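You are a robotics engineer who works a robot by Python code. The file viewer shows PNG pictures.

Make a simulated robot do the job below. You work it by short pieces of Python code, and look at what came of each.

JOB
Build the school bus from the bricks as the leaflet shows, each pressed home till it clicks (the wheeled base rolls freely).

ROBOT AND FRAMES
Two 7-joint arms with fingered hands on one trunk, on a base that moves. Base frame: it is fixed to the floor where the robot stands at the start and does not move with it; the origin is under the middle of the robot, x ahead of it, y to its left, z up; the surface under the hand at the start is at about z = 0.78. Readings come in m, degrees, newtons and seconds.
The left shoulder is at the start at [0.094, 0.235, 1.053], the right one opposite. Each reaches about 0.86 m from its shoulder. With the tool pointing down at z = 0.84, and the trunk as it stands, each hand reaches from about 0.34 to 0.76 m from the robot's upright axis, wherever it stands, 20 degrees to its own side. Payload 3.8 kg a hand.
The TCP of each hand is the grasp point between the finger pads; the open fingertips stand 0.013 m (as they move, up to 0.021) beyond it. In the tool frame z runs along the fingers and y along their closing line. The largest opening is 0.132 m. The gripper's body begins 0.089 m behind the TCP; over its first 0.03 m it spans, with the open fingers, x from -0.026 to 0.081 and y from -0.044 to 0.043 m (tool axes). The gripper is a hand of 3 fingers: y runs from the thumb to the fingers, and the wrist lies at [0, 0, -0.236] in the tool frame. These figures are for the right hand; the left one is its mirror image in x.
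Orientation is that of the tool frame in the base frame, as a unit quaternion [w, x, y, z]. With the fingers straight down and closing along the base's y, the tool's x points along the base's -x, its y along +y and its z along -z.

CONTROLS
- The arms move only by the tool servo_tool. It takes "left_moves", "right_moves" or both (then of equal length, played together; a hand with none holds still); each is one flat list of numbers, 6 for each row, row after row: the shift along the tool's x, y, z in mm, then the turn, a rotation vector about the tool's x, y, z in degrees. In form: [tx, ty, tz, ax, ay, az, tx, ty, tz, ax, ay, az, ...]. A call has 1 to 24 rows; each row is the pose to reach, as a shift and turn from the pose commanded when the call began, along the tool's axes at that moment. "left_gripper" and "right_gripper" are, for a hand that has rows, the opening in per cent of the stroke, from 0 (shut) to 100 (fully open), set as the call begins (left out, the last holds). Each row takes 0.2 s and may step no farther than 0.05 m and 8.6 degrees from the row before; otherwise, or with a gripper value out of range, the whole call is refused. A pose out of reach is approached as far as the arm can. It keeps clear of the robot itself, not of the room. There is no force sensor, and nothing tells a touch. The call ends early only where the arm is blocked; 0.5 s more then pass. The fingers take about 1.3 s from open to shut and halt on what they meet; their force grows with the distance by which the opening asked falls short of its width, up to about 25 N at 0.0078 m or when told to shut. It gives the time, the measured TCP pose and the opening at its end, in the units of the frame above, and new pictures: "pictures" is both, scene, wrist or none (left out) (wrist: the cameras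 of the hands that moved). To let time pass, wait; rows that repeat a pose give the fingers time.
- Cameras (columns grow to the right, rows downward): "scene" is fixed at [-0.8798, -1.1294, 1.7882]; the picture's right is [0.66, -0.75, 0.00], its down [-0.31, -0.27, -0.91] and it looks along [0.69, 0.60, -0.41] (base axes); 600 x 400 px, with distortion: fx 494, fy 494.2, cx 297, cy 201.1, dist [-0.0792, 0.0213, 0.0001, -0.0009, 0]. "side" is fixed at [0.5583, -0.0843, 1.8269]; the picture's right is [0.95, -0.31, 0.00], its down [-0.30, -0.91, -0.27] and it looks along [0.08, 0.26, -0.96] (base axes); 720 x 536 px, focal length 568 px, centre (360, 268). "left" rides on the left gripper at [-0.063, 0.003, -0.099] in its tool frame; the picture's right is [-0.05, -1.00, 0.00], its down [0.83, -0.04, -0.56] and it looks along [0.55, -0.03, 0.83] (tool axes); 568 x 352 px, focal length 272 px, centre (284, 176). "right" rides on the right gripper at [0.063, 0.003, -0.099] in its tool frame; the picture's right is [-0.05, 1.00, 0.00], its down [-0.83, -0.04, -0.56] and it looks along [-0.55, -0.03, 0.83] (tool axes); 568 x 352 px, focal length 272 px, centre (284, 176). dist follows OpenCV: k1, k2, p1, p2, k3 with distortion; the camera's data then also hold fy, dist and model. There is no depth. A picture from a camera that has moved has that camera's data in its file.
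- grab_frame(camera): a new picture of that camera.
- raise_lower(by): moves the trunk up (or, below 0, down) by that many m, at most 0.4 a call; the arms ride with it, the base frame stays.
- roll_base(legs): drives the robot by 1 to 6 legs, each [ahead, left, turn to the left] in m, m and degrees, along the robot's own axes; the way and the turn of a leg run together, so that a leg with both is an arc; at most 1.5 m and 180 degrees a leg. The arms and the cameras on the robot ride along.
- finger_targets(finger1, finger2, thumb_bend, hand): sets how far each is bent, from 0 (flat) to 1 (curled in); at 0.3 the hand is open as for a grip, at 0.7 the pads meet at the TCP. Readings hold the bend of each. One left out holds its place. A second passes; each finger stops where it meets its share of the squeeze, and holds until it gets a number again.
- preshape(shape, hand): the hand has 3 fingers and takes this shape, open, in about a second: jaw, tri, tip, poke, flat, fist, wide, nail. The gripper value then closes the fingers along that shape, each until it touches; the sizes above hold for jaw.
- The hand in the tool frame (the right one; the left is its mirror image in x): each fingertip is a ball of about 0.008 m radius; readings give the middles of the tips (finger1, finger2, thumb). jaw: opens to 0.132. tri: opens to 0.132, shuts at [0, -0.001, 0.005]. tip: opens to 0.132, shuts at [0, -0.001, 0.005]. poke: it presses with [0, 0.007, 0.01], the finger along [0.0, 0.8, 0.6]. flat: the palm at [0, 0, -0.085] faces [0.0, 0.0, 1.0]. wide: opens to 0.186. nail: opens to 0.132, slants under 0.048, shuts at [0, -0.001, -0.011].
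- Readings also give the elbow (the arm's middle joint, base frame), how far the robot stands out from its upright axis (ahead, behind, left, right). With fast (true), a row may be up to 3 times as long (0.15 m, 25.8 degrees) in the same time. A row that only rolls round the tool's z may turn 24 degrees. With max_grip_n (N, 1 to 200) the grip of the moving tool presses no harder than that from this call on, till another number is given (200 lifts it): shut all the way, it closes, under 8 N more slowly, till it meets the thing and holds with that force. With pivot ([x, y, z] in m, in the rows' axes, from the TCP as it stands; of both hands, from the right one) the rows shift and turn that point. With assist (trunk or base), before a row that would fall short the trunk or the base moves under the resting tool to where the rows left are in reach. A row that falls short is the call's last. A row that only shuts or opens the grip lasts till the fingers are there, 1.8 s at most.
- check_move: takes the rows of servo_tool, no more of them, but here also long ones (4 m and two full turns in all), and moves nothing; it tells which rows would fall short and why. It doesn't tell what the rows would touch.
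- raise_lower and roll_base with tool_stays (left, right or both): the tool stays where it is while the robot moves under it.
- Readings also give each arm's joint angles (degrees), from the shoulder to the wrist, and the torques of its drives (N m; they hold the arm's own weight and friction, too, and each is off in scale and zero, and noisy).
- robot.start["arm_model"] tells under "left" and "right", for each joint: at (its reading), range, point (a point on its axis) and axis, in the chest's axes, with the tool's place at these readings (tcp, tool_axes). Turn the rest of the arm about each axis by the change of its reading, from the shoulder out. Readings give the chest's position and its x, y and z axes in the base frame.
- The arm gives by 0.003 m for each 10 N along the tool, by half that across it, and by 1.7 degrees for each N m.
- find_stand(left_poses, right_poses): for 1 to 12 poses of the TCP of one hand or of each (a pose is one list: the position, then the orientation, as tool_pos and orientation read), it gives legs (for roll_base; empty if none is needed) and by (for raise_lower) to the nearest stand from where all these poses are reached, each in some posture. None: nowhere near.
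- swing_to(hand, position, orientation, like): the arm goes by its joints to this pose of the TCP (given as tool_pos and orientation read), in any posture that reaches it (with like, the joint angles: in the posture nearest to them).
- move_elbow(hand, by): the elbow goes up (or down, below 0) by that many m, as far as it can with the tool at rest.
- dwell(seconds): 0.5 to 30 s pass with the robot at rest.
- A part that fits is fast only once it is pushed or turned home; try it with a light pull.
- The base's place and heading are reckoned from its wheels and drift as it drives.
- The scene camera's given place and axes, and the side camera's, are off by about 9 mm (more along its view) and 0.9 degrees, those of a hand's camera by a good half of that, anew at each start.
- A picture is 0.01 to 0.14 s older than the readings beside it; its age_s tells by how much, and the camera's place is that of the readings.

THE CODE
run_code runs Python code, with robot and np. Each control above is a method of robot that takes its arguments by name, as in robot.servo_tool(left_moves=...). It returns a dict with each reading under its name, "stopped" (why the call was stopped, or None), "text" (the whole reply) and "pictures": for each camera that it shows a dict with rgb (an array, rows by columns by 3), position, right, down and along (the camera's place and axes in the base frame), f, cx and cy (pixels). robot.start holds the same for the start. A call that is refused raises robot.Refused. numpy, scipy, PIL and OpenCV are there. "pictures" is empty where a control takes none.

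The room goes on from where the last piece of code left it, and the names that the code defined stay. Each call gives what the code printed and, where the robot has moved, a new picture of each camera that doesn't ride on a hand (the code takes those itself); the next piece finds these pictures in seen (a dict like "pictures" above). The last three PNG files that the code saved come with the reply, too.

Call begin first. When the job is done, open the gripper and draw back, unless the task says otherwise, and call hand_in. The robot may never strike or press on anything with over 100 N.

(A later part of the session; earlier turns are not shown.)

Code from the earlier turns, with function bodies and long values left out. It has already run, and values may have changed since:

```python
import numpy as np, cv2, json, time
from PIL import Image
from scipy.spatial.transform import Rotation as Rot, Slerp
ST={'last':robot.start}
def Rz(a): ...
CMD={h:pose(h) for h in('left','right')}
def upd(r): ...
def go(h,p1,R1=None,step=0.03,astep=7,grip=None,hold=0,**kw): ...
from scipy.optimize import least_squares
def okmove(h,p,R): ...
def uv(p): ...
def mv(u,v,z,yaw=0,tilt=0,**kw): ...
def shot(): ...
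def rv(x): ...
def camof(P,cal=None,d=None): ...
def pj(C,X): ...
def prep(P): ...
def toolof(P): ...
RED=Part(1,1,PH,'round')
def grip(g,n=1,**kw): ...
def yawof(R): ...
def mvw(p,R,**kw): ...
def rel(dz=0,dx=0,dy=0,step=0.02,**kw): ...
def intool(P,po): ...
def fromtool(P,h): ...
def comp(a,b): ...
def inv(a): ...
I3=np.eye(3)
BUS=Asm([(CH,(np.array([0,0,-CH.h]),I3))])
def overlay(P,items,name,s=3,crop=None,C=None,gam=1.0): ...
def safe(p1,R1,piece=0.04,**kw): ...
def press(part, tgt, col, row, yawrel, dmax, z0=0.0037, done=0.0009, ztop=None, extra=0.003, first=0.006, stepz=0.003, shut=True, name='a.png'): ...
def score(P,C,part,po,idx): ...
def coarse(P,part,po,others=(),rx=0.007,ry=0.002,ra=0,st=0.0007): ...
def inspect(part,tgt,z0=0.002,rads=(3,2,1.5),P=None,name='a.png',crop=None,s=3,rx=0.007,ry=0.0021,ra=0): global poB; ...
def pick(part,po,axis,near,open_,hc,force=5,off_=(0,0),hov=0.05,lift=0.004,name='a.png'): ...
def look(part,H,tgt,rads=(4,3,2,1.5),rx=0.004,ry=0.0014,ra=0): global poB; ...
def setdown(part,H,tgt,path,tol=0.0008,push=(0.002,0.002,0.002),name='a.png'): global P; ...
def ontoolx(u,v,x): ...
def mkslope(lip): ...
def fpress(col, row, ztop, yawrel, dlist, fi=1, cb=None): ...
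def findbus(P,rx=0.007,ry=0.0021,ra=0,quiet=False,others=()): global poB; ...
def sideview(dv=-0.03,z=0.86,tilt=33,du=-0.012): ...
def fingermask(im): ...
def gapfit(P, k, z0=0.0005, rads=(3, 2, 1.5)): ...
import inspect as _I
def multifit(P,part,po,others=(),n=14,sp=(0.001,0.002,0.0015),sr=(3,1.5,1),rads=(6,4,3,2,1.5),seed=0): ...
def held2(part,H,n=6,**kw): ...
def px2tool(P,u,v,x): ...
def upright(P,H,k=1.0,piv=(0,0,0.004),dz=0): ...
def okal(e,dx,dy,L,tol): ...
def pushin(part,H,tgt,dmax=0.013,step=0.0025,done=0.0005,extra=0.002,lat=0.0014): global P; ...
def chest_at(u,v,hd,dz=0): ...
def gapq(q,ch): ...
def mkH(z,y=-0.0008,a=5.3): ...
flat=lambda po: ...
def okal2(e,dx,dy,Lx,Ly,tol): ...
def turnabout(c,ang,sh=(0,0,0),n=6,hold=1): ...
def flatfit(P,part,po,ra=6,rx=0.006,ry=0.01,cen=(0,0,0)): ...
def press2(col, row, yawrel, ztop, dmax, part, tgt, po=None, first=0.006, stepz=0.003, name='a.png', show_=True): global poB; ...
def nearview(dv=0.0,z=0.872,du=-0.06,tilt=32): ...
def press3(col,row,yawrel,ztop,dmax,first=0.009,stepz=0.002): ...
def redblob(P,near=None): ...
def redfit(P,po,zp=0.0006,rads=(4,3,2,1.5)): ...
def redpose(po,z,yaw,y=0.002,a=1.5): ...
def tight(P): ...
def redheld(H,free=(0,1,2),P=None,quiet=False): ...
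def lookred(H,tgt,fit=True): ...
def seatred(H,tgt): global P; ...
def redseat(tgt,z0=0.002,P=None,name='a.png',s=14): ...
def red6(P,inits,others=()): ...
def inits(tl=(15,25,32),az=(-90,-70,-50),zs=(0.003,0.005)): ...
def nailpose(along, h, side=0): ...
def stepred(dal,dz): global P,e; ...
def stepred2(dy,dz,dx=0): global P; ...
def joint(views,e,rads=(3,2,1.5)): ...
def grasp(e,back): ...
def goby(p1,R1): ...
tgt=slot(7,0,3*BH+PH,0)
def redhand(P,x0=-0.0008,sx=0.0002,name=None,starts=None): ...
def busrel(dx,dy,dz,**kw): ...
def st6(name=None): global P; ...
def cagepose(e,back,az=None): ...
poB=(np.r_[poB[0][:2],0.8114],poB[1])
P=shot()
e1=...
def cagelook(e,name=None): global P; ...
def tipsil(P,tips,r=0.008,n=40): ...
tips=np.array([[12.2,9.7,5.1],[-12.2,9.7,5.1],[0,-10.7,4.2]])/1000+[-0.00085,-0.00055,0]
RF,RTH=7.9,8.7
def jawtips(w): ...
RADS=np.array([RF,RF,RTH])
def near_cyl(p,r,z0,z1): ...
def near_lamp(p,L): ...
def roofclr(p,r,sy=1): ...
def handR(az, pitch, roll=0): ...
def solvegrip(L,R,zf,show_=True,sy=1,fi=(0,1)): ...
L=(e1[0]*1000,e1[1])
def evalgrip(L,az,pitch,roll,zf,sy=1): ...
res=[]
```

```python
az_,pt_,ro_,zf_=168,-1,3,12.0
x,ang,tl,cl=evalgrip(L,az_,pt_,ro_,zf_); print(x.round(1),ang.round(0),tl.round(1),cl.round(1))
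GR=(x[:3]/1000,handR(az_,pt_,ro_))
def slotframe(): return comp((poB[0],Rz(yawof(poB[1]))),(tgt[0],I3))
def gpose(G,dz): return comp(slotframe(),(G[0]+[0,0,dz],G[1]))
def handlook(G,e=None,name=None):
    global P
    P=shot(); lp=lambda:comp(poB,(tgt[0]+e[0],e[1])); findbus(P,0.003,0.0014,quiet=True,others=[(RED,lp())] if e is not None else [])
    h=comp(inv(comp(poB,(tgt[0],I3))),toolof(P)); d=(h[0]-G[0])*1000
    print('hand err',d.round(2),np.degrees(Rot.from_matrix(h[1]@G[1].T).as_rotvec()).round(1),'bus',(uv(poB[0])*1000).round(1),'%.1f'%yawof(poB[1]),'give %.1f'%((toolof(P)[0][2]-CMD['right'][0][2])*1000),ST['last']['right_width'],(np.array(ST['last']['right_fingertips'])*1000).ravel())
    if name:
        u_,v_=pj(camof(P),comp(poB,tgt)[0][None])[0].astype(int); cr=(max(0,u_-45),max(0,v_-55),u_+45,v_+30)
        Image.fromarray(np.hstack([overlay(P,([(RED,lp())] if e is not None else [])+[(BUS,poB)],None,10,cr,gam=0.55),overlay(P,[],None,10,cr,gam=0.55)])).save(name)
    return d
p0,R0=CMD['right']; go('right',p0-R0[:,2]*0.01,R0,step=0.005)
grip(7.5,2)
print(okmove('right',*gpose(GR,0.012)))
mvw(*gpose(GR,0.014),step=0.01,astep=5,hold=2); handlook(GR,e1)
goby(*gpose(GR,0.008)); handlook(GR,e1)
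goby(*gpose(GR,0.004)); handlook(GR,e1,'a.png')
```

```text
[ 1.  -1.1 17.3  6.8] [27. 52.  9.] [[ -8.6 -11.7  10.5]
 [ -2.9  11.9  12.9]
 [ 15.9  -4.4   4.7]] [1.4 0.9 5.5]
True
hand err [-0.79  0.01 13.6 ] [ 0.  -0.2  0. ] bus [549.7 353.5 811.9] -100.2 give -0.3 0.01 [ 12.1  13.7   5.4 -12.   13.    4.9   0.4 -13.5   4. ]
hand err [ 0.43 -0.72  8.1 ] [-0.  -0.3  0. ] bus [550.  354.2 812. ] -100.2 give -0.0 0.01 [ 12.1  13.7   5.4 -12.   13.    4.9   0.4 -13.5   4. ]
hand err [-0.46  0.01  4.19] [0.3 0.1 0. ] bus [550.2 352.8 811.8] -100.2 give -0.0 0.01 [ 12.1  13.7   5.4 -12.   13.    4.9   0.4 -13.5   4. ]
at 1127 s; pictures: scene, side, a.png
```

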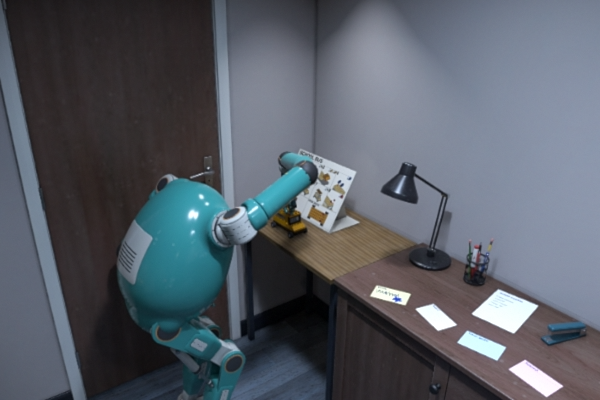

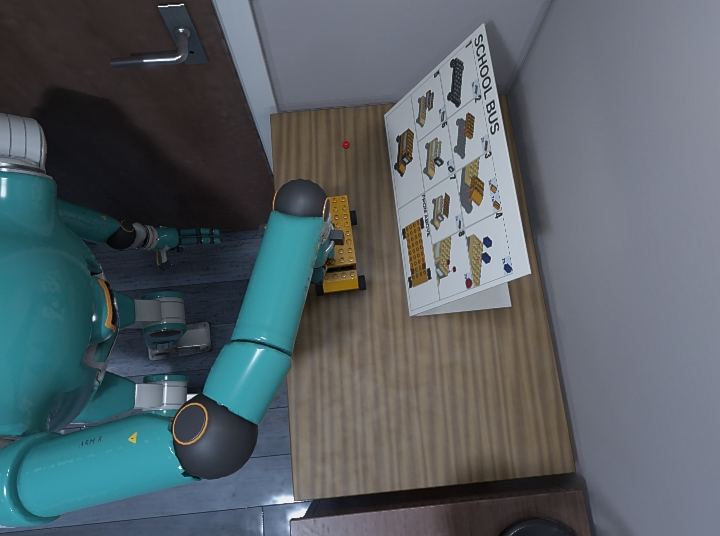

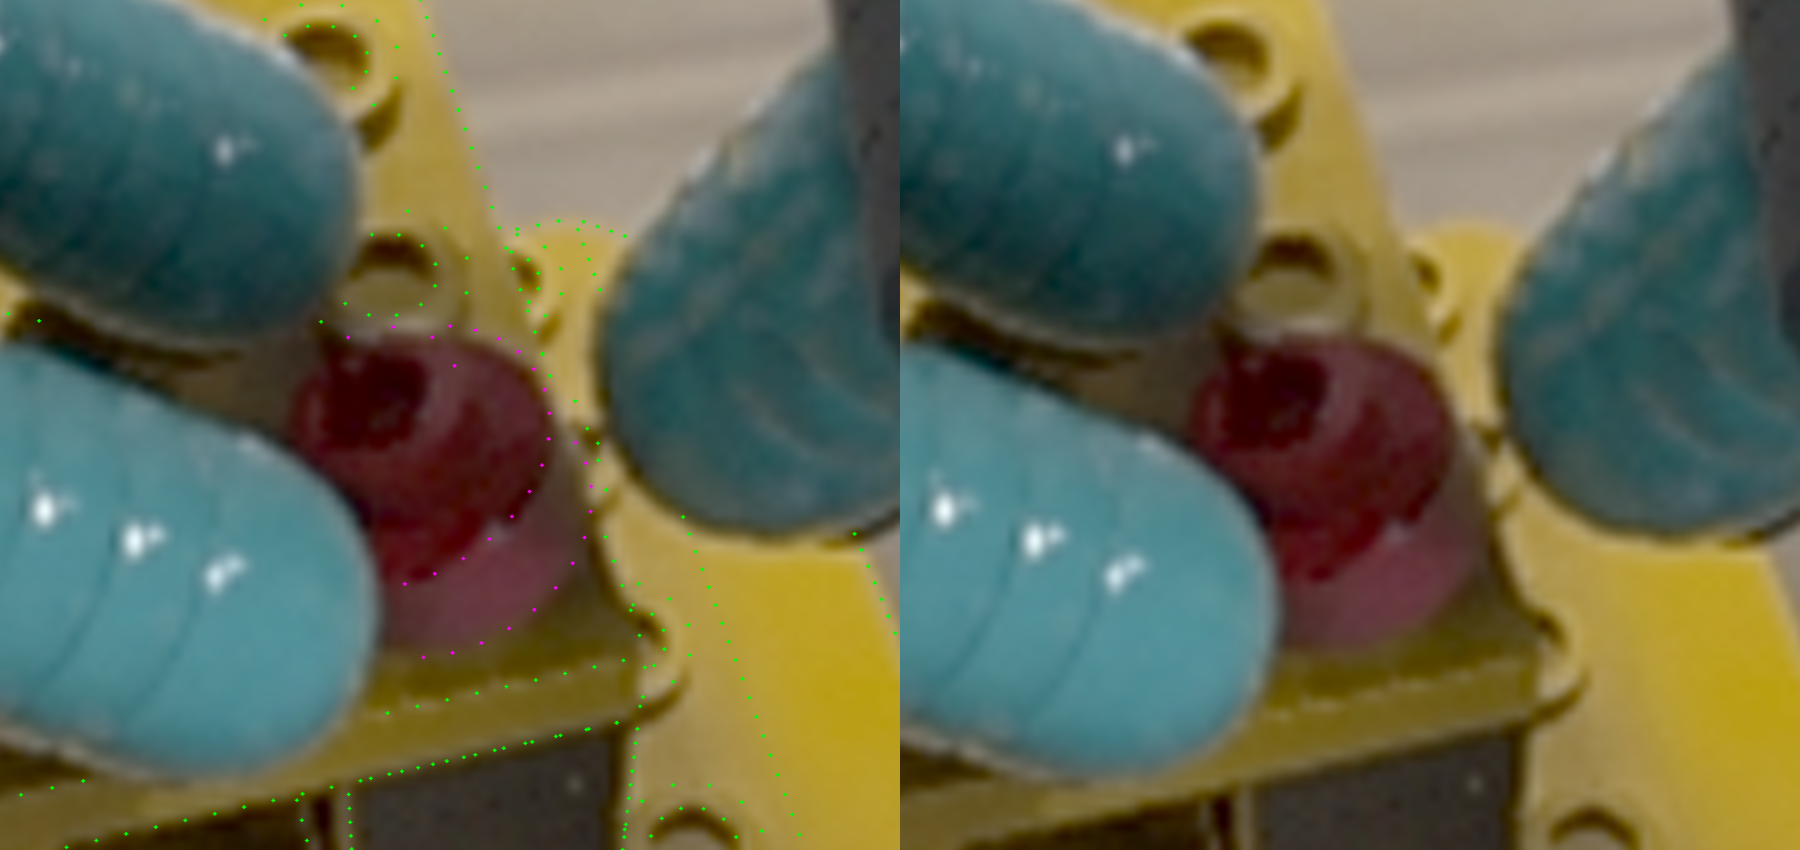

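```python
goby(*gpose(GR,0.0015)); d=handlook(GR,e1)
for k in range(4):
    goby(*gpose(GR,-0.0003)); d=handlook(GR,e1,'a.png')
    if np.linalg.norm(d[:2])<0.6 and -0.9<d[2]<0.1: break
p,e=red6(P,[comp(poB,(tgt[0]+e1[0],e1[1]))])
```

```text
hand err [0.3  1.22 1.45] [-0.1  0.5  0.1] bus [549.1 353.6 811.8] -100.3 give -0.1 0.01 [ 12.1  13.7   5.4 -12.   13.    4.9   0.4 -13.5   4. ]
hand err [ 0.62  0.31 -0.47] [-0.  -0.2  0.1] bus [549.4 354.3 811.7] -100.3 give -0.3 0.0101 [ 12.1  13.7   5.4 -12.   13.    4.9   0.4 -13.5   4. ]
hand err [ 0.87 -0.82 -0.34] [ 0.  -0.2  0.1] bus [549.3 355.6 812. ] -100.3 give -0.1 0.0093 [ 11.4  13.1   6.1 -12.   13.    4.9   0.4 -13.5   4. ]
hand err [-0.22 -0.65 -0.11] [ 0.  -0.2 -0.4] bus [550.7 355.  811.9] -100.3 give -0.0 0.0093 [ 11.9  13.7   4.9 -12.   13.    4.9   0.4 -13.5   4. ]
hand err [ 1.02  0.01 -0.46] [0.3 0.3 0.1] bus [550.1 355.9 812.1] -100.3 give 0.1 0.0099 [ 11.9  13.7   4.9 -12.   13.    4.9   0.4 -13.5   4. ]
rel [-0.63  0.25  2.21] up [-0.257  0.132  0.957] tilt 16.8 (0.3, 48) 27.9
at 1131 s; pictures: scene, side, a.png
```

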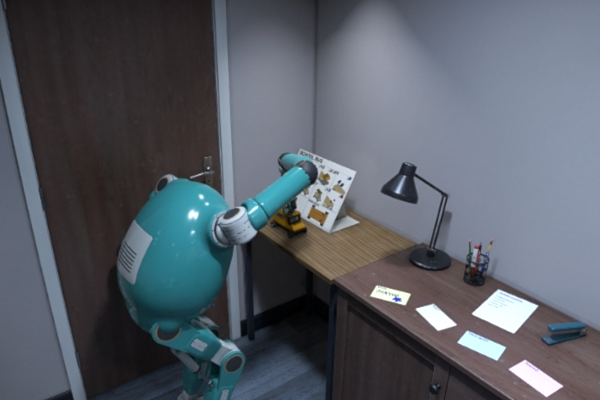

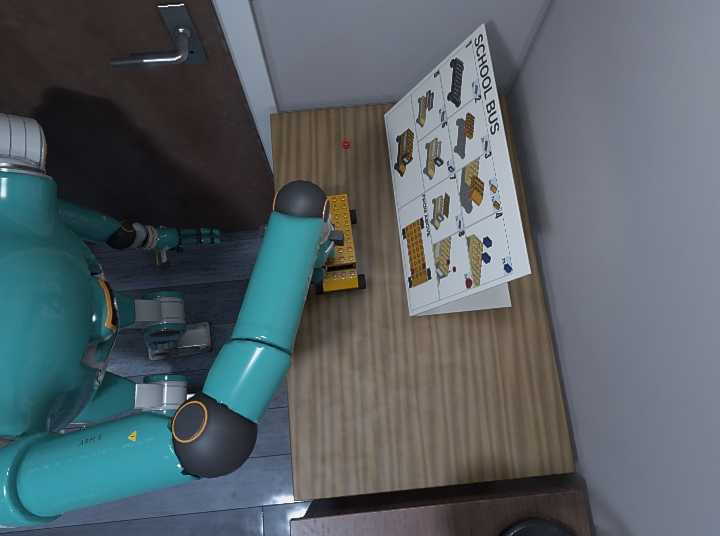

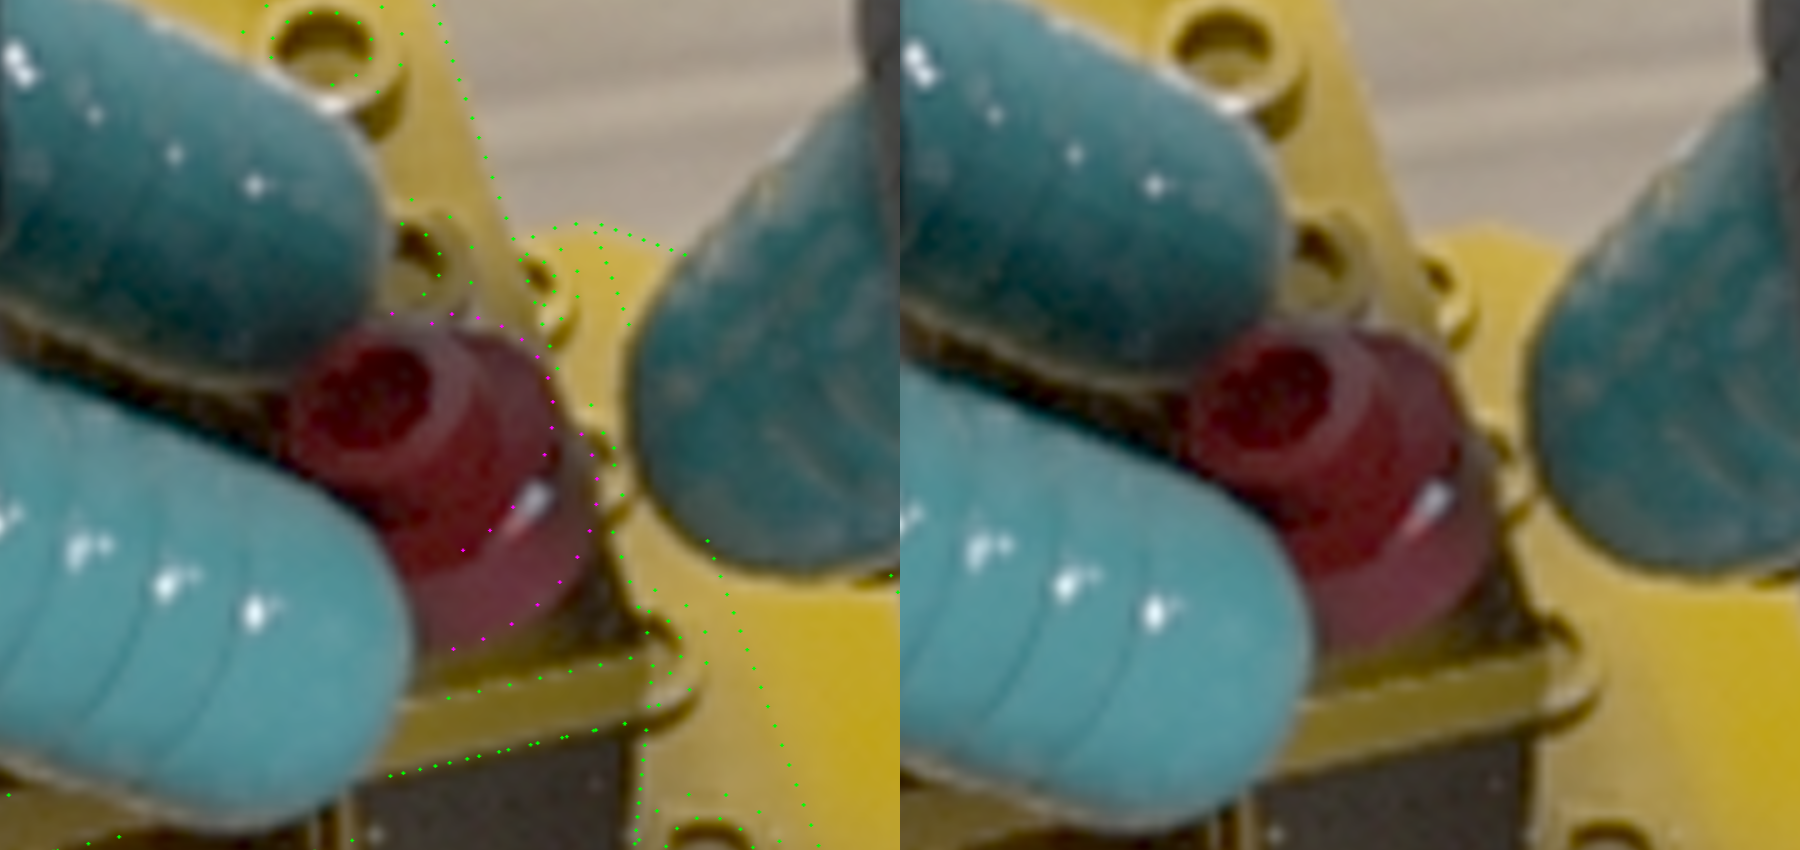

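```python
def lamp6(c0,name=None,others=True):
    global P
    P=shot(); findbus(P,0.004,0.0014,quiet=True,others=[(RED,c0)])
    ini=[(c0[0]+np.array(d)/1000,rv(np.radians(w))@c0[1]) for d in [(0,0,0),(0,0,1),(0,0,-1)] for w in [(0,0,0),(6,0,0),(-6,0,0),(0,6,0),(0,-6,0)]]
    p,e=red6(P,ini); h=intool(P,p)
    print('    in tool',(h[0]*1000).round(2),h[1][:,2].round(3),'give %.1f'%((toolof(P)[0][2]-CMD['right'][0][2])*1000),'bus',(uv(poB[0])*1000).round(1),ST['last']['right_width'],(np.array(ST['last']['right_fingertips'])*1000).ravel())
    if name:
        u_,v_=pj(camof(P),p[0][None])[0].astype(int); cr=(max(0,u_-45),max(0,v_-50),u_+45,v_+35)
        Image.fromarray(np.hstack([overlay(P,[(RED,p),(BUS,poB)],None,10,cr,gam=0.55),overlay(P,[],None,10,cr,gam=0.55)])).save(name)
    return p,e,h
grip(0,3,max_grip_n=2.5); p,e,h=lamp6(p,'a.png')
rel(0.0025,step=0.001,hold=1); p,e,h2=lamp6(fromtool(shot(),h),'b.png')
```

```text
rel [-1.39  0.33  2.43] up [-0.278  0.172  0.945] tilt 19.1 (0.4, 33) 23.8
    in tool [ 0.05  2.26 14.16] [-0.165  0.297 -0.941] give -0.1 bus [550.1 354.4 812.2] 0.0058 [ 12.2  10.1   4.4 -12.5  10.1   4.1  -0.4  -9.8   3.9]
rel [-1.86 -0.85  3.94] up [-0.331  0.163  0.93 ] tilt 21.6 (0.24, 23) 18.4
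    in tool [ 1.44  3.12 14.73] [-0.143  0.345 -0.928] give -0.6 bus [549.5 354.5 811.9] 0.0057 [ 12.2  10.1   4.4 -11.3   9.2   4.6   0.5 -10.4   3.6]
at 1133 s; pictures: scene, side, a.png, b.png
```

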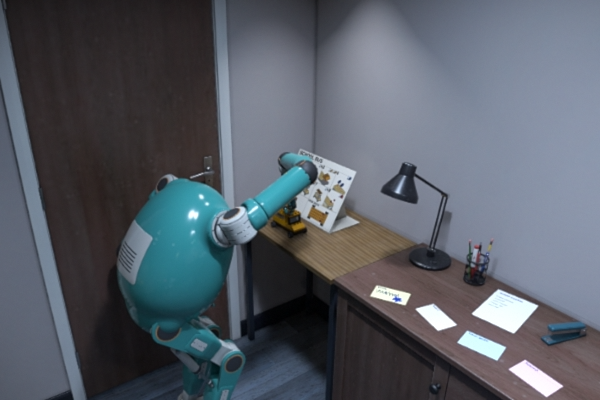

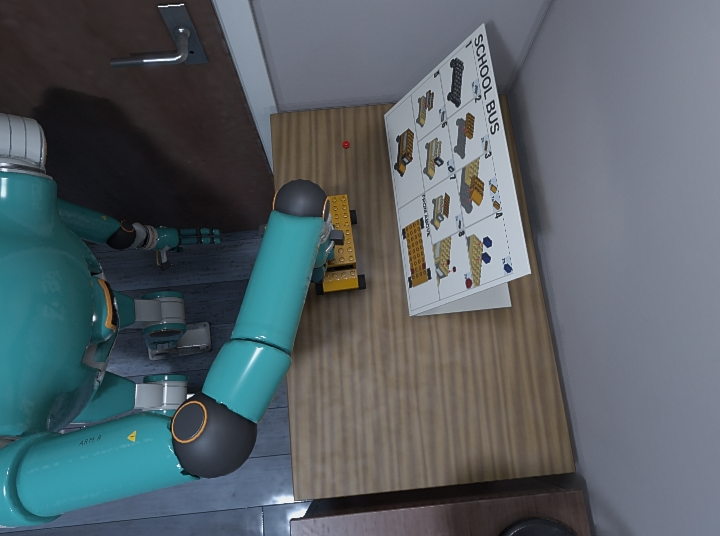

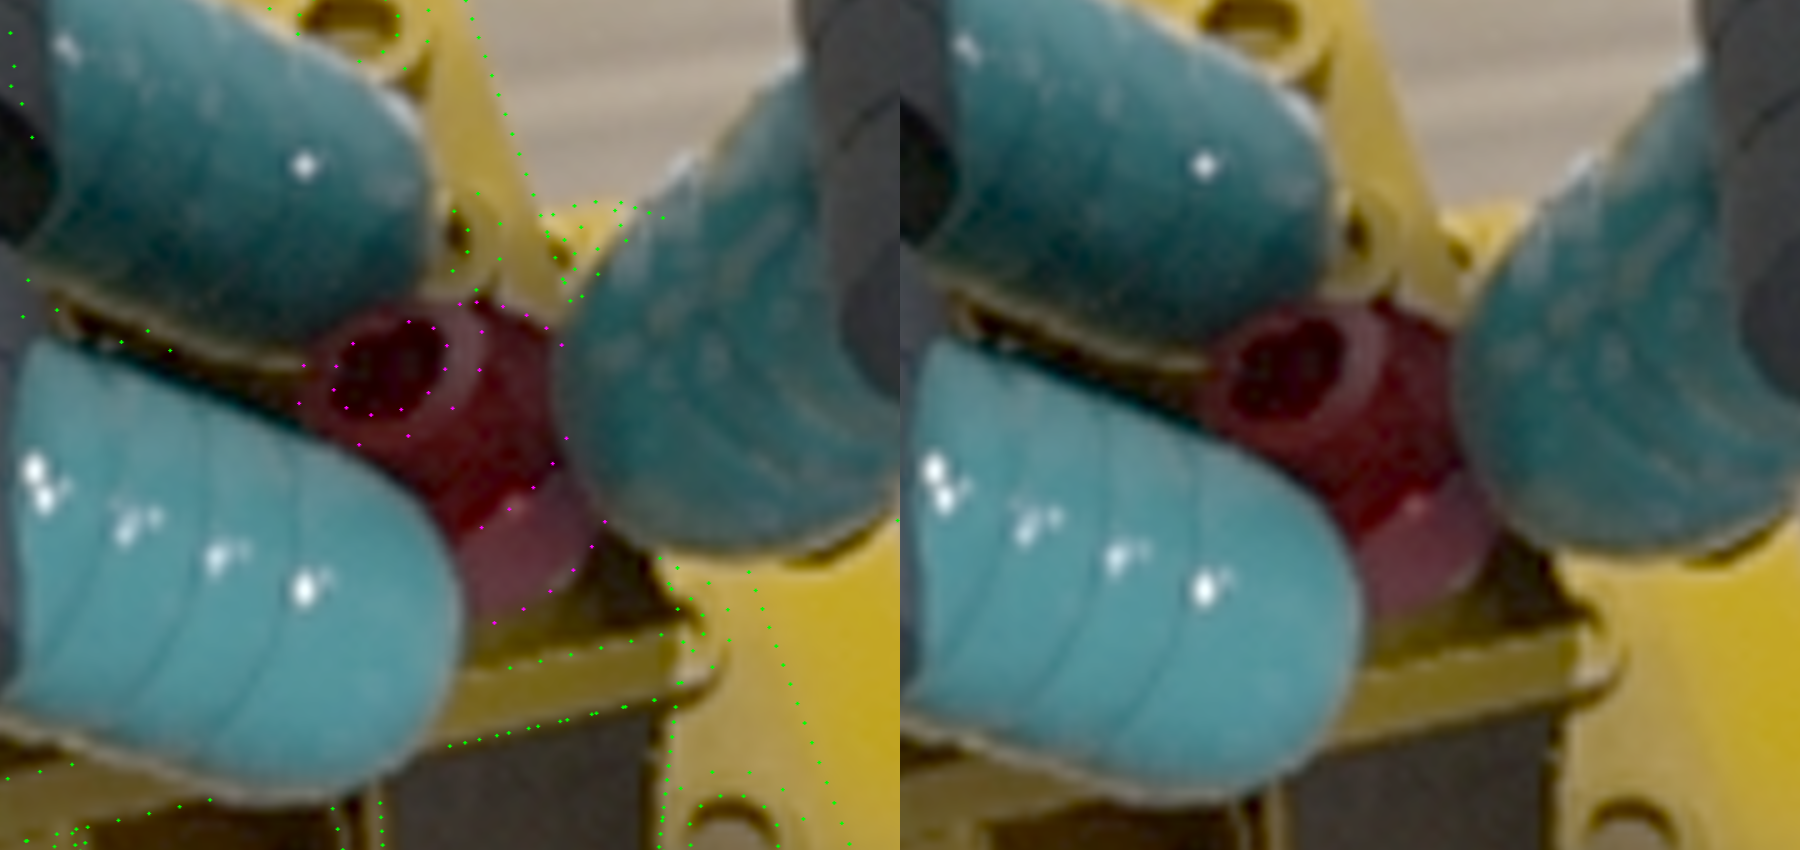

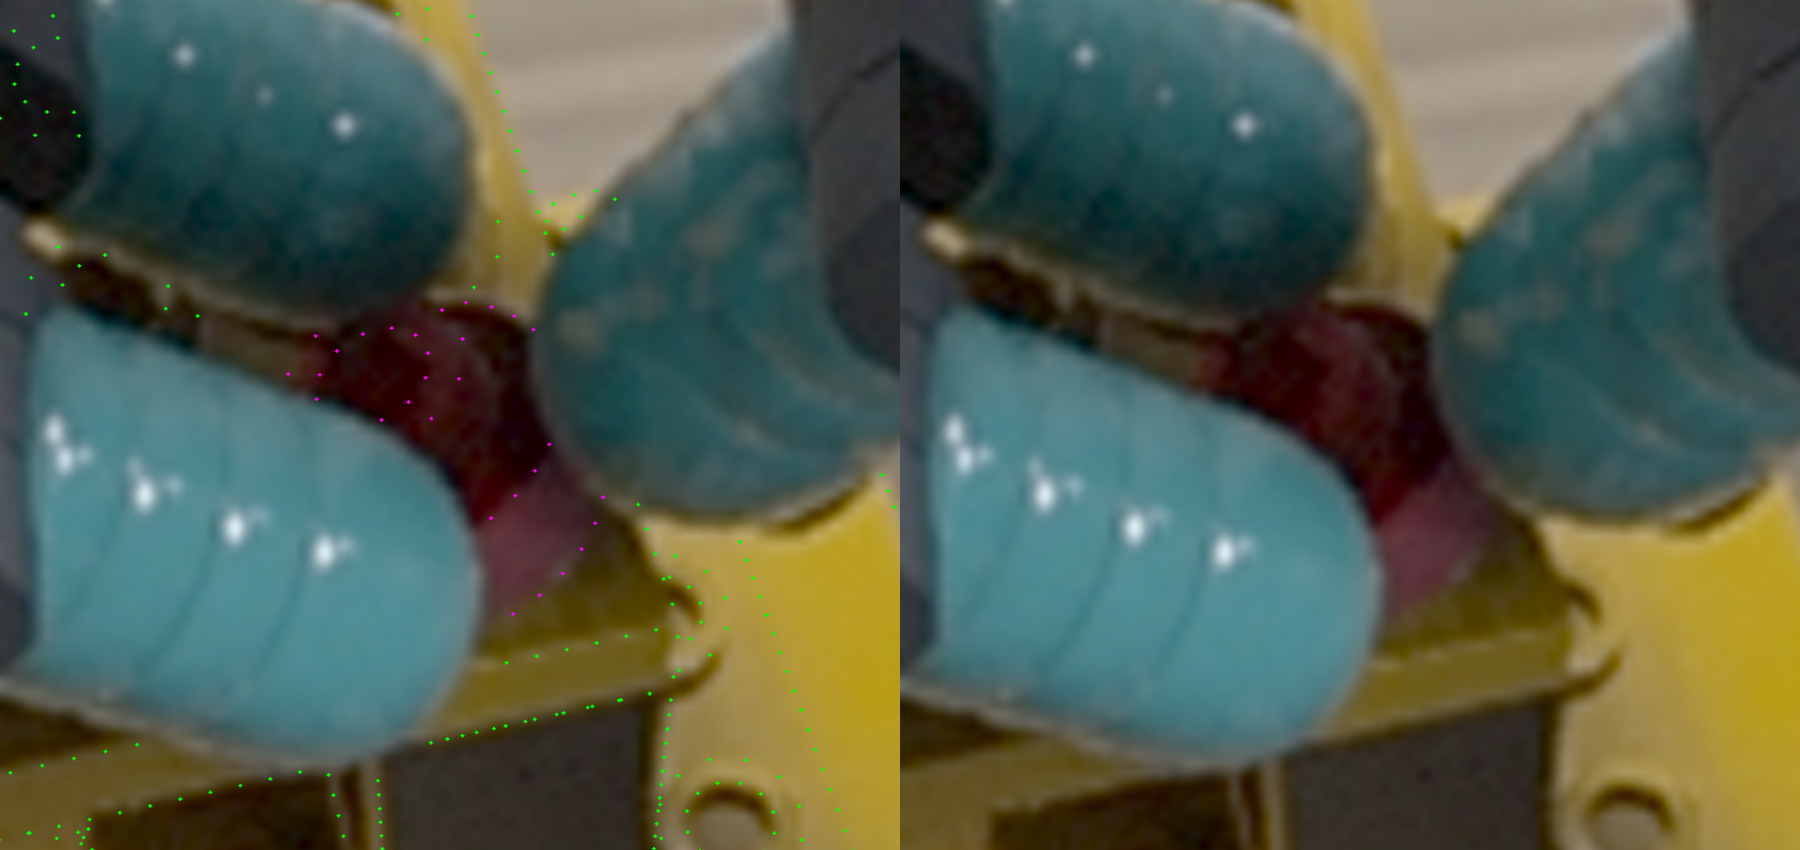

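```python
grip(9,2); rel(0.010,step=0.003,hold=1); grip(25,1)
p,e,h=lamp6(comp(poB,(tgt[0]+e1[0],e1[1])),'a.png')
```

```text
rel [-0.06  0.94  1.66] up [-0.353  0.075  0.933] tilt 21.1 (0.22, 61) 29.3
    in tool [ 0.24  3.34 27.33] [-0.053  0.348 -0.936] give -0.5 bus [549.5 357.5 811.8] 0.0323 [ 12.4  23.8   4.3 -12.3  24.2   6.   -0.6 -25.7   4.2]
at 1136 s; pictures: scene, side, a.png
```

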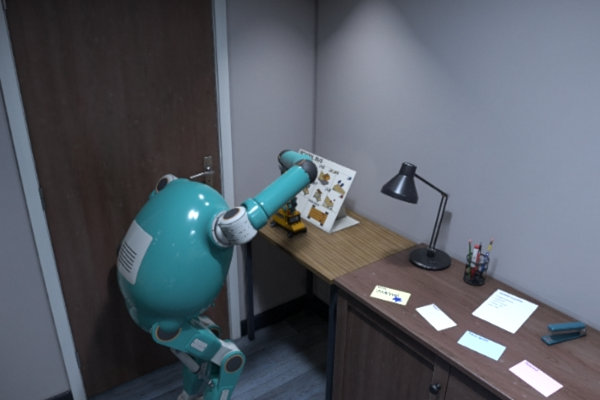

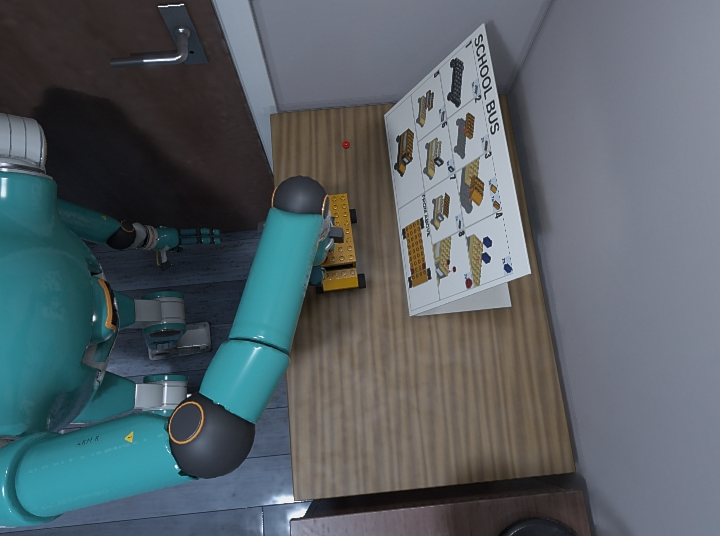

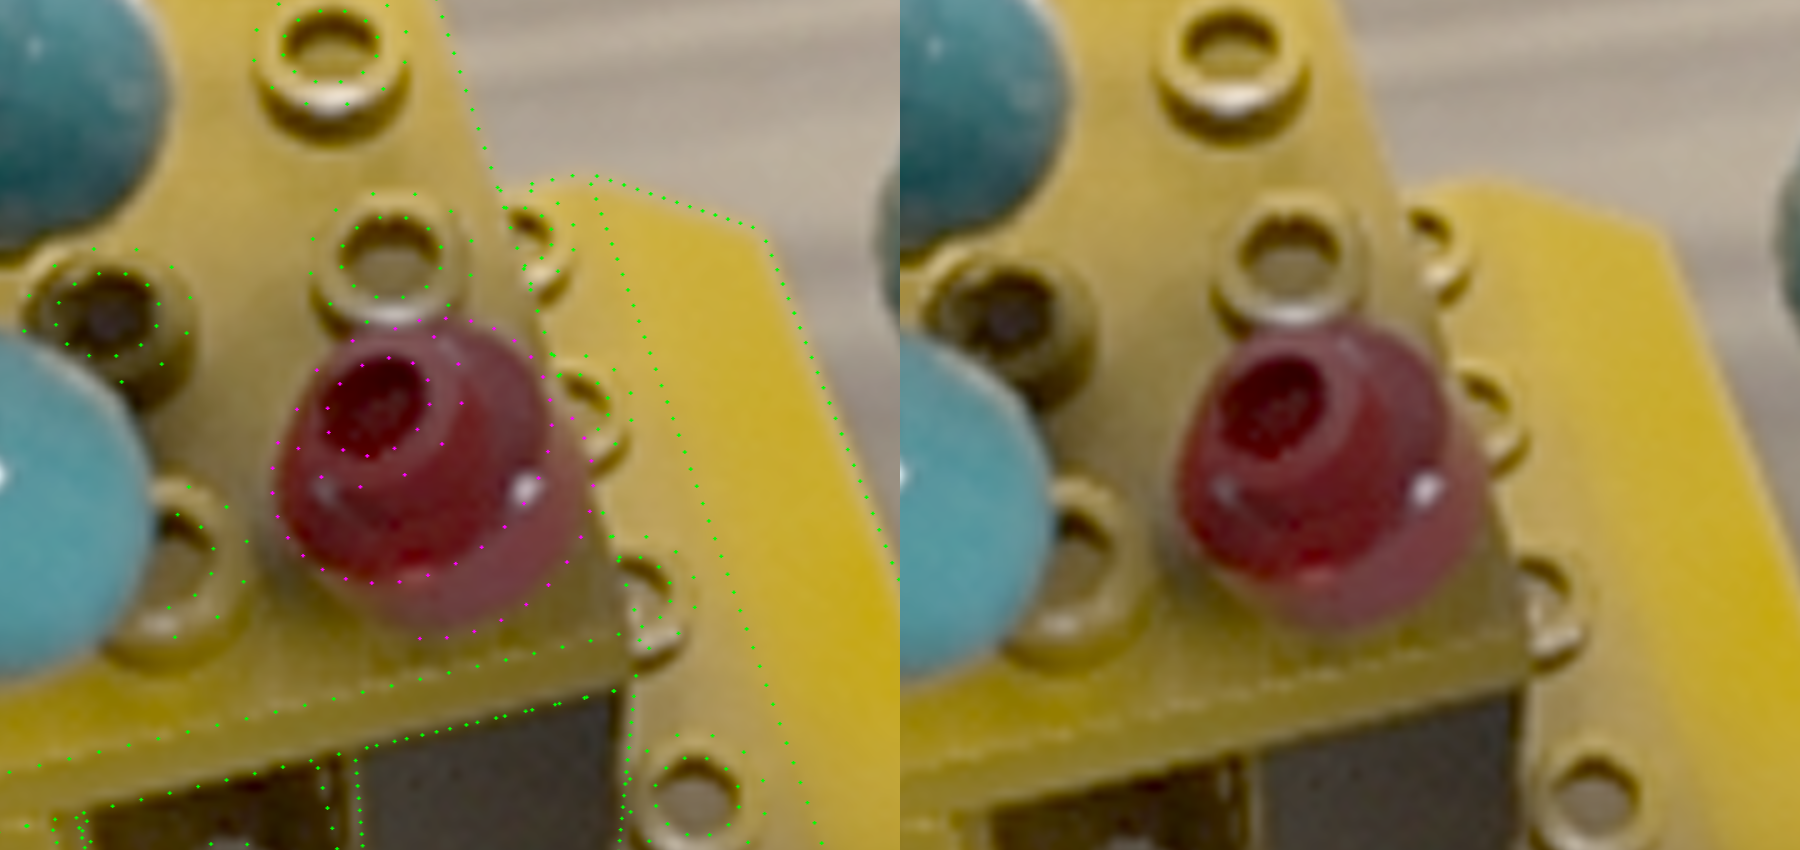

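```python
e1=(np.array([-0.0003,0.0003,0.0029]),e[1])
rel(0.02,step=0.01)
upd(robot.preshape(shape='nail',hand='right'))
c=uv(comp(poB,tgt)[0]); mv(c[0]+0.012,c[1]-0.02,0.915,2.3,0,hold=1)
r=grip(20,6,max_grip_n=25); P=shot(); findbus(P); print(r['right_fingertips'],r['right_bend'],r['right_width'])
im=overlay(P,[],None,5,(130,100,450,260),gam=0.6); Image.fromarray(im).save('a.png')
```

```text
bus uvz [549.8 357.1 812. ] yaw -87.65 tilt [ 0.06 -0.08] (0.27, 1792)
[[0.0125, 0.0205, -0.0115], [-0.0117, 0.021, -0.0107], [0.0001, -0.0214, -0.0126]] [0.67, 0.67, 0.52] 0.0283
at 1142 s; pictures: scene, side, a.png
```

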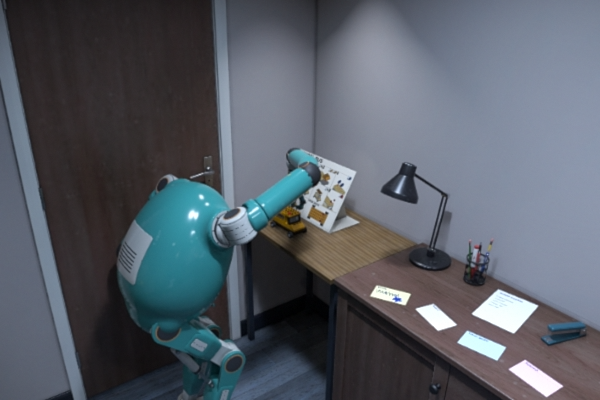

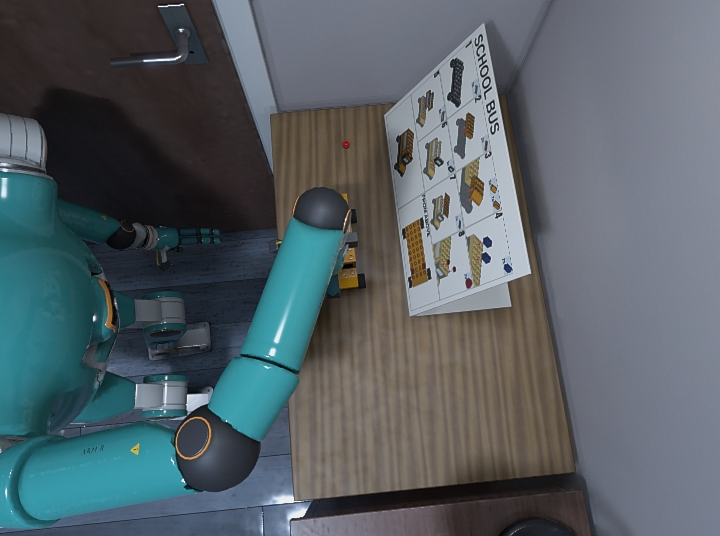

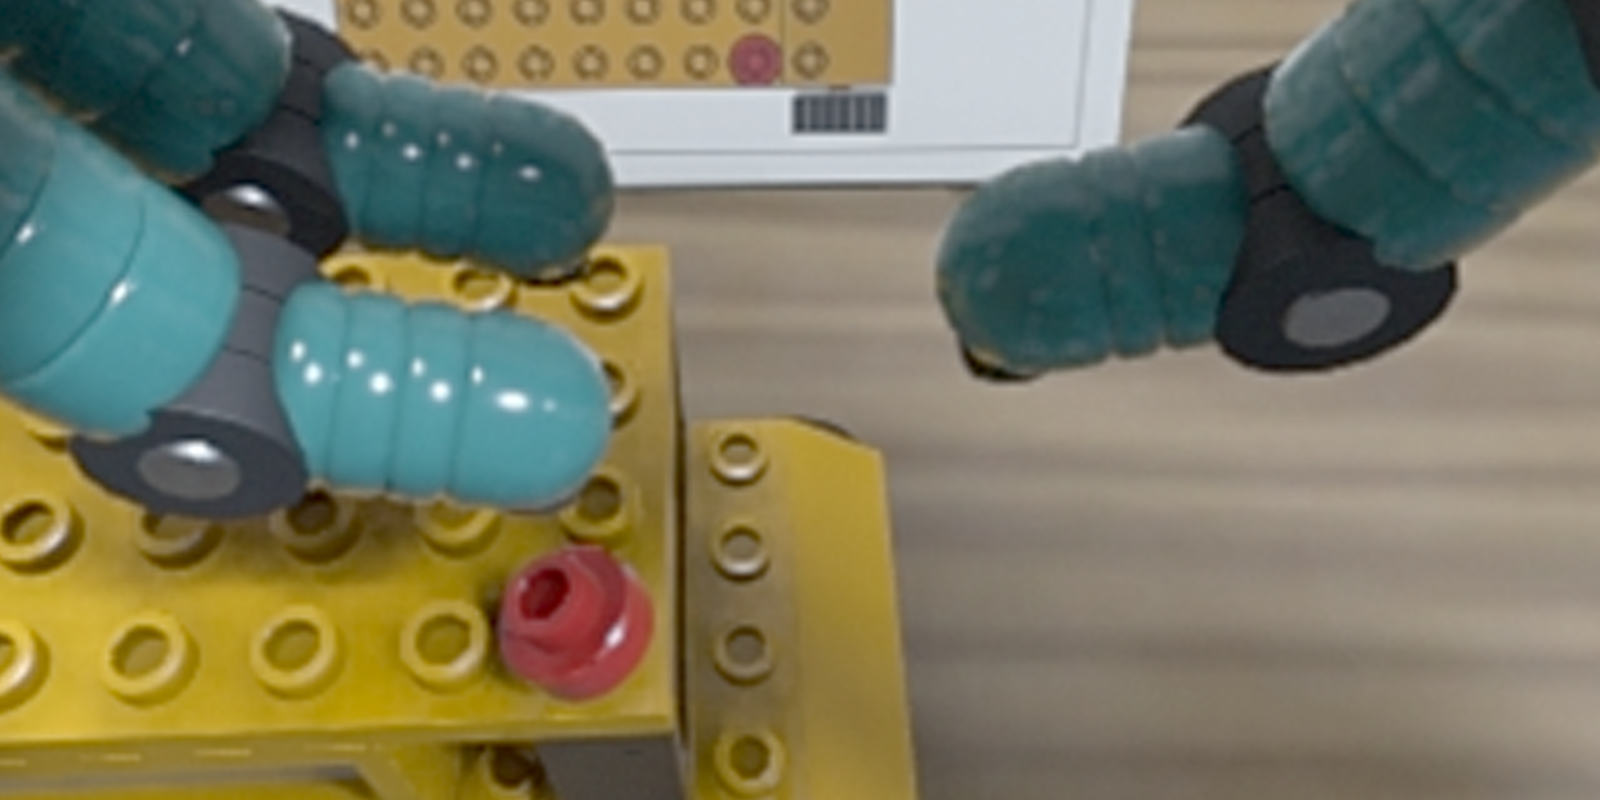

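```python
def backp(P,u,v,x):
    C=camof(P); tp,tR=toolof(P); o=(C[0]-tp)@tR; d=(C[1]@np.array([(u-283.5)/C[2],(v-175.5)/C[2],1]))@tR
    return (o+d*(x-o[0])/d[0])*1000
f=lambda a,b:(130+(a+.5)/5-.5,100+(b+.5)/5-.5)
for nm,pts,x in [('f1',[(330,385),(410,397),(500,408),(512,409)],0.01185),('f2',[(360,153),(440,169),(520,185)],-0.01255),('th',[(1200,234),(1125,251),(1050,263)],-0.00035),('cap1',[(188,468)],0.0205),('capth',[(1337,318)],0.009)]:
    q=np.array([backp(P,*f(*p_),x) for p_ in pts]); print(nm,q.round(1).tolist(),np.degrees(np.arctan((q[-1,2]-q[0,2])/abs(q[-1,1]-q[0,1]+1e-9))).round(1))
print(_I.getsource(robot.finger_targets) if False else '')
```

```text
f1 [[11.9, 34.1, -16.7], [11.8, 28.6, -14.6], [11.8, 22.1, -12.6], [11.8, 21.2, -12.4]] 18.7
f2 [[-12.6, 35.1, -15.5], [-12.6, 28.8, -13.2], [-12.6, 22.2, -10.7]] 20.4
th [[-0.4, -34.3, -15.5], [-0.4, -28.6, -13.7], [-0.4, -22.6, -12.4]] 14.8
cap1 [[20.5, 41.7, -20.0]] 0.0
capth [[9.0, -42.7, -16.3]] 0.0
at 1142 s; pictures: none, as the robot has not moved
```

```python
PT=np.array([-0.35,-35.0,-6.5])/1000
def flatG(x,y,z,az=180,pitch=12):
    R=handR(az,pitch); return (np.array([x,y,z])/1000-R@PT,R)
GF=flatG(-0.5,0.3,0)
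print(okmove('right',*gpose(GF,0.03)),okmove('right',*gpose(GF,0.005)))
safe(*gpose(GF,0.03)); handlook(GF,e1)
goby(*gpose(GF,0.021)); handlook(GF,e1)
goby(*gpose(GF,0.017)); d=handlook(GF,e1,'a.png')
```

```text
True True
at [0.527  0.3515 0.9051] elbow [0.4123 0.0292 1.1646] gap 0.191 [136.1, 32.4, -91.0, 77.4, 115.6, -71.8, -20.9]
hand err [-0.58  1.35 29.32] [-0.1  0.  -0.1] bus [549.6 356.1 812. ] -100.3 give -0.6 0.0283 [ 12.5  20.5 -11.5 -11.7  21.  -10.7   0.1 -21.4 -12.6]
hand err [ 0.51 -0.71 21.32] [-0.   0.1 -0. ] bus [550.2 356.2 811.8] -100.3 give -0.6 0.0283 [ 12.5  20.5 -11.5 -11.7  21.  -10.7   0.1 -21.4 -12.6]
hand err [-0.6 -0.1 17.3] [-0.1 -0.  -0.1] bus [549.5 356.3 811.1] -100.3 give -0.9 0.0283 [ 12.5  20.5 -11.5 -11.7  21.  -10.7   0.1 -21.4 -12.6]
at 1146 s; pictures: scene, side, a.png
```

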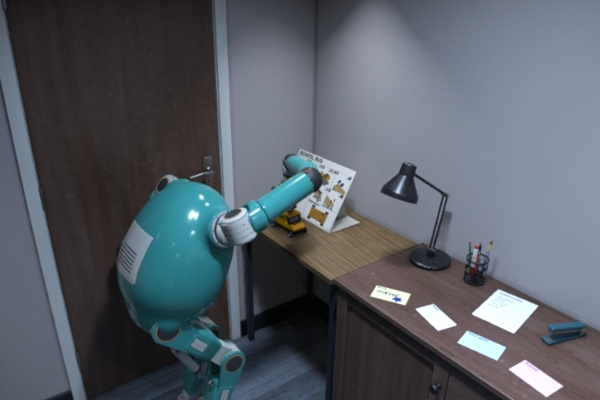

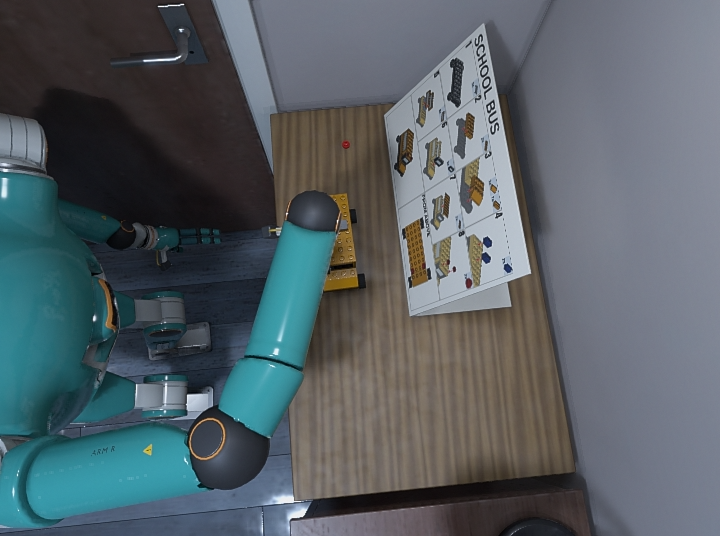

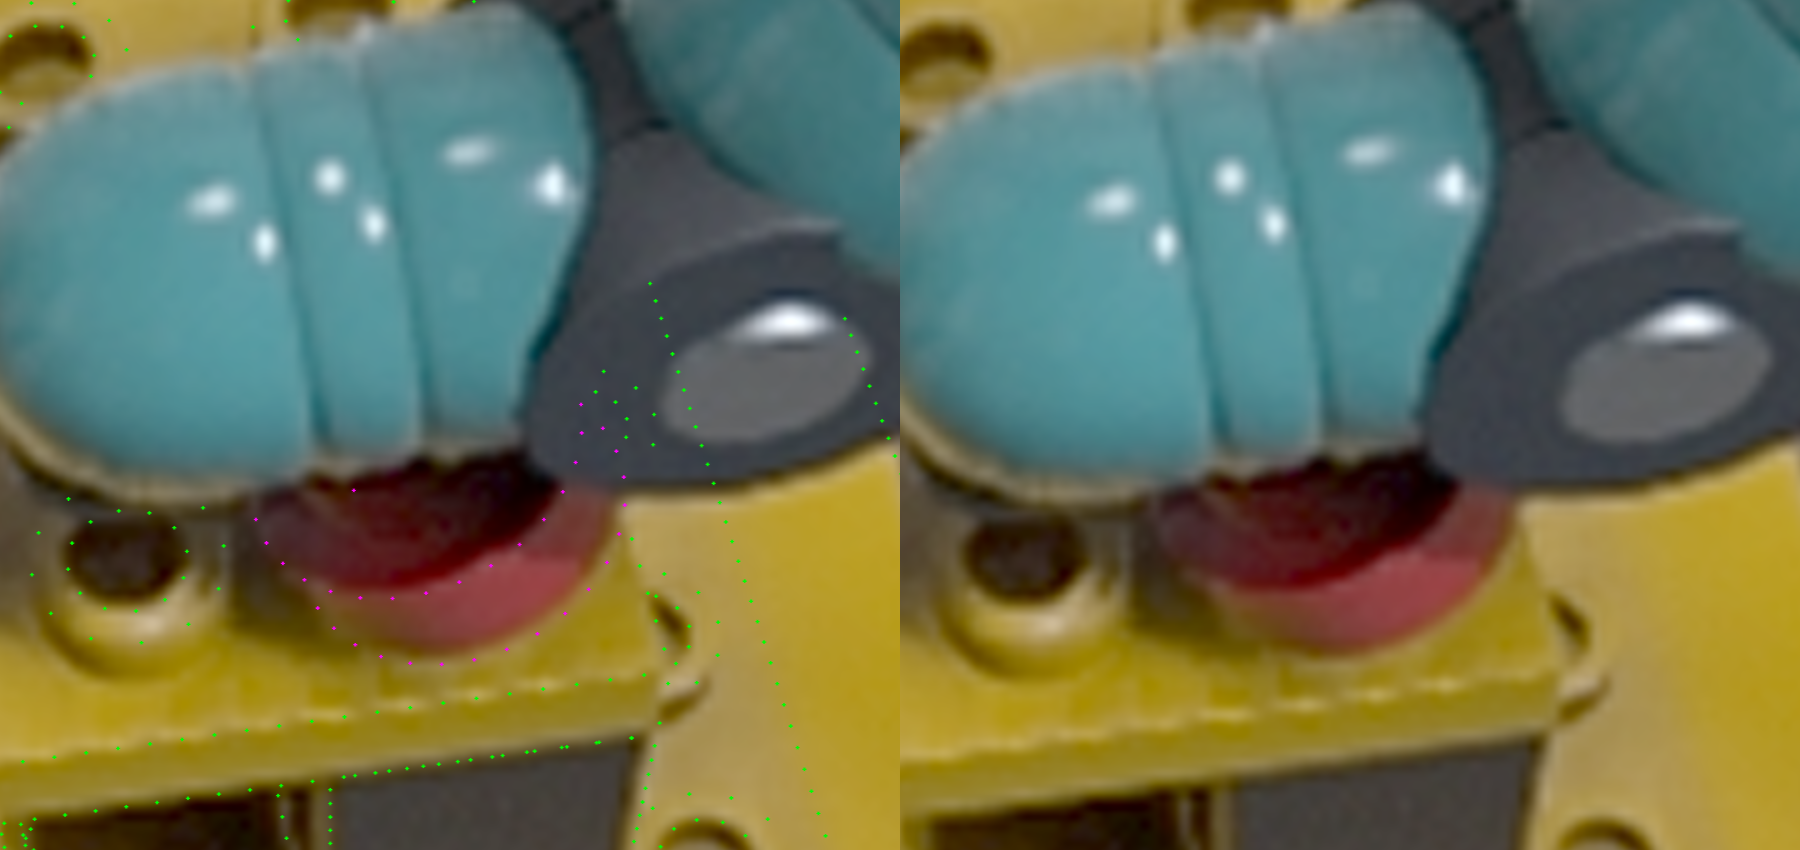

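```python
def strip(P,s=7):
    u_,v_=pj(camof(P),comp(poB,tgt)[0][None])[0].astype(int); return overlay(P,[],None,s,(max(0,u_-32),max(0,v_-35),u_+32,v_+25),gam=0.55)
ims=[]
busrel(0.0006,0,-0.0018,step=0.001,hold=2); handlook(GF,e1); ims.append(strip(P))
for k in range(3):
    rel(-0.0015,step=0.0005,hold=2); handlook(GF,e1); ims.append(strip(P))
Image.fromarray(np.hstack(ims)).save('a.png')
```

```text
hand err [ 0.25 -0.7  15.21] [-0.   0.1 -0.1] bus [550.2 356.5 811.7] -100.3 give -0.6 0.0283 [ 12.5  20.5 -11.5 -11.7  21.  -10.7   0.1 -21.4 -12.6]
hand err [-0.1  -0.71 14.42] [-0.  -0.1 -0.1] bus [549.8 356.2 811.7] -100.3 give 0.1 0.0272 [ 12.5  20.5 -11.5 -11.7  21.  -10.7   0.1 -21.4 -12.6]
hand err [-0.16 -0.72 14.3 ] [ 0.  -0.2 -0.1] bus [549.9 355.9 811.6] -100.3 give 1.4 0.0269 [ 12.5  20.5 -11.5 -11.7  21.  -10.7   0.1 -21.4 -12.6]
hand err [ 0.27 -0.57 14.4 ] [ 0.  -0.3 -0.1] bus [549.7 355.5 811.9] -100.3 give 3.3 0.0267 [ 12.5  20.5 -11.5 -11.7  21.  -10.7   0.1 -21.4 -12.6]
at 1151 s; pictures: scene, side, a.png
```

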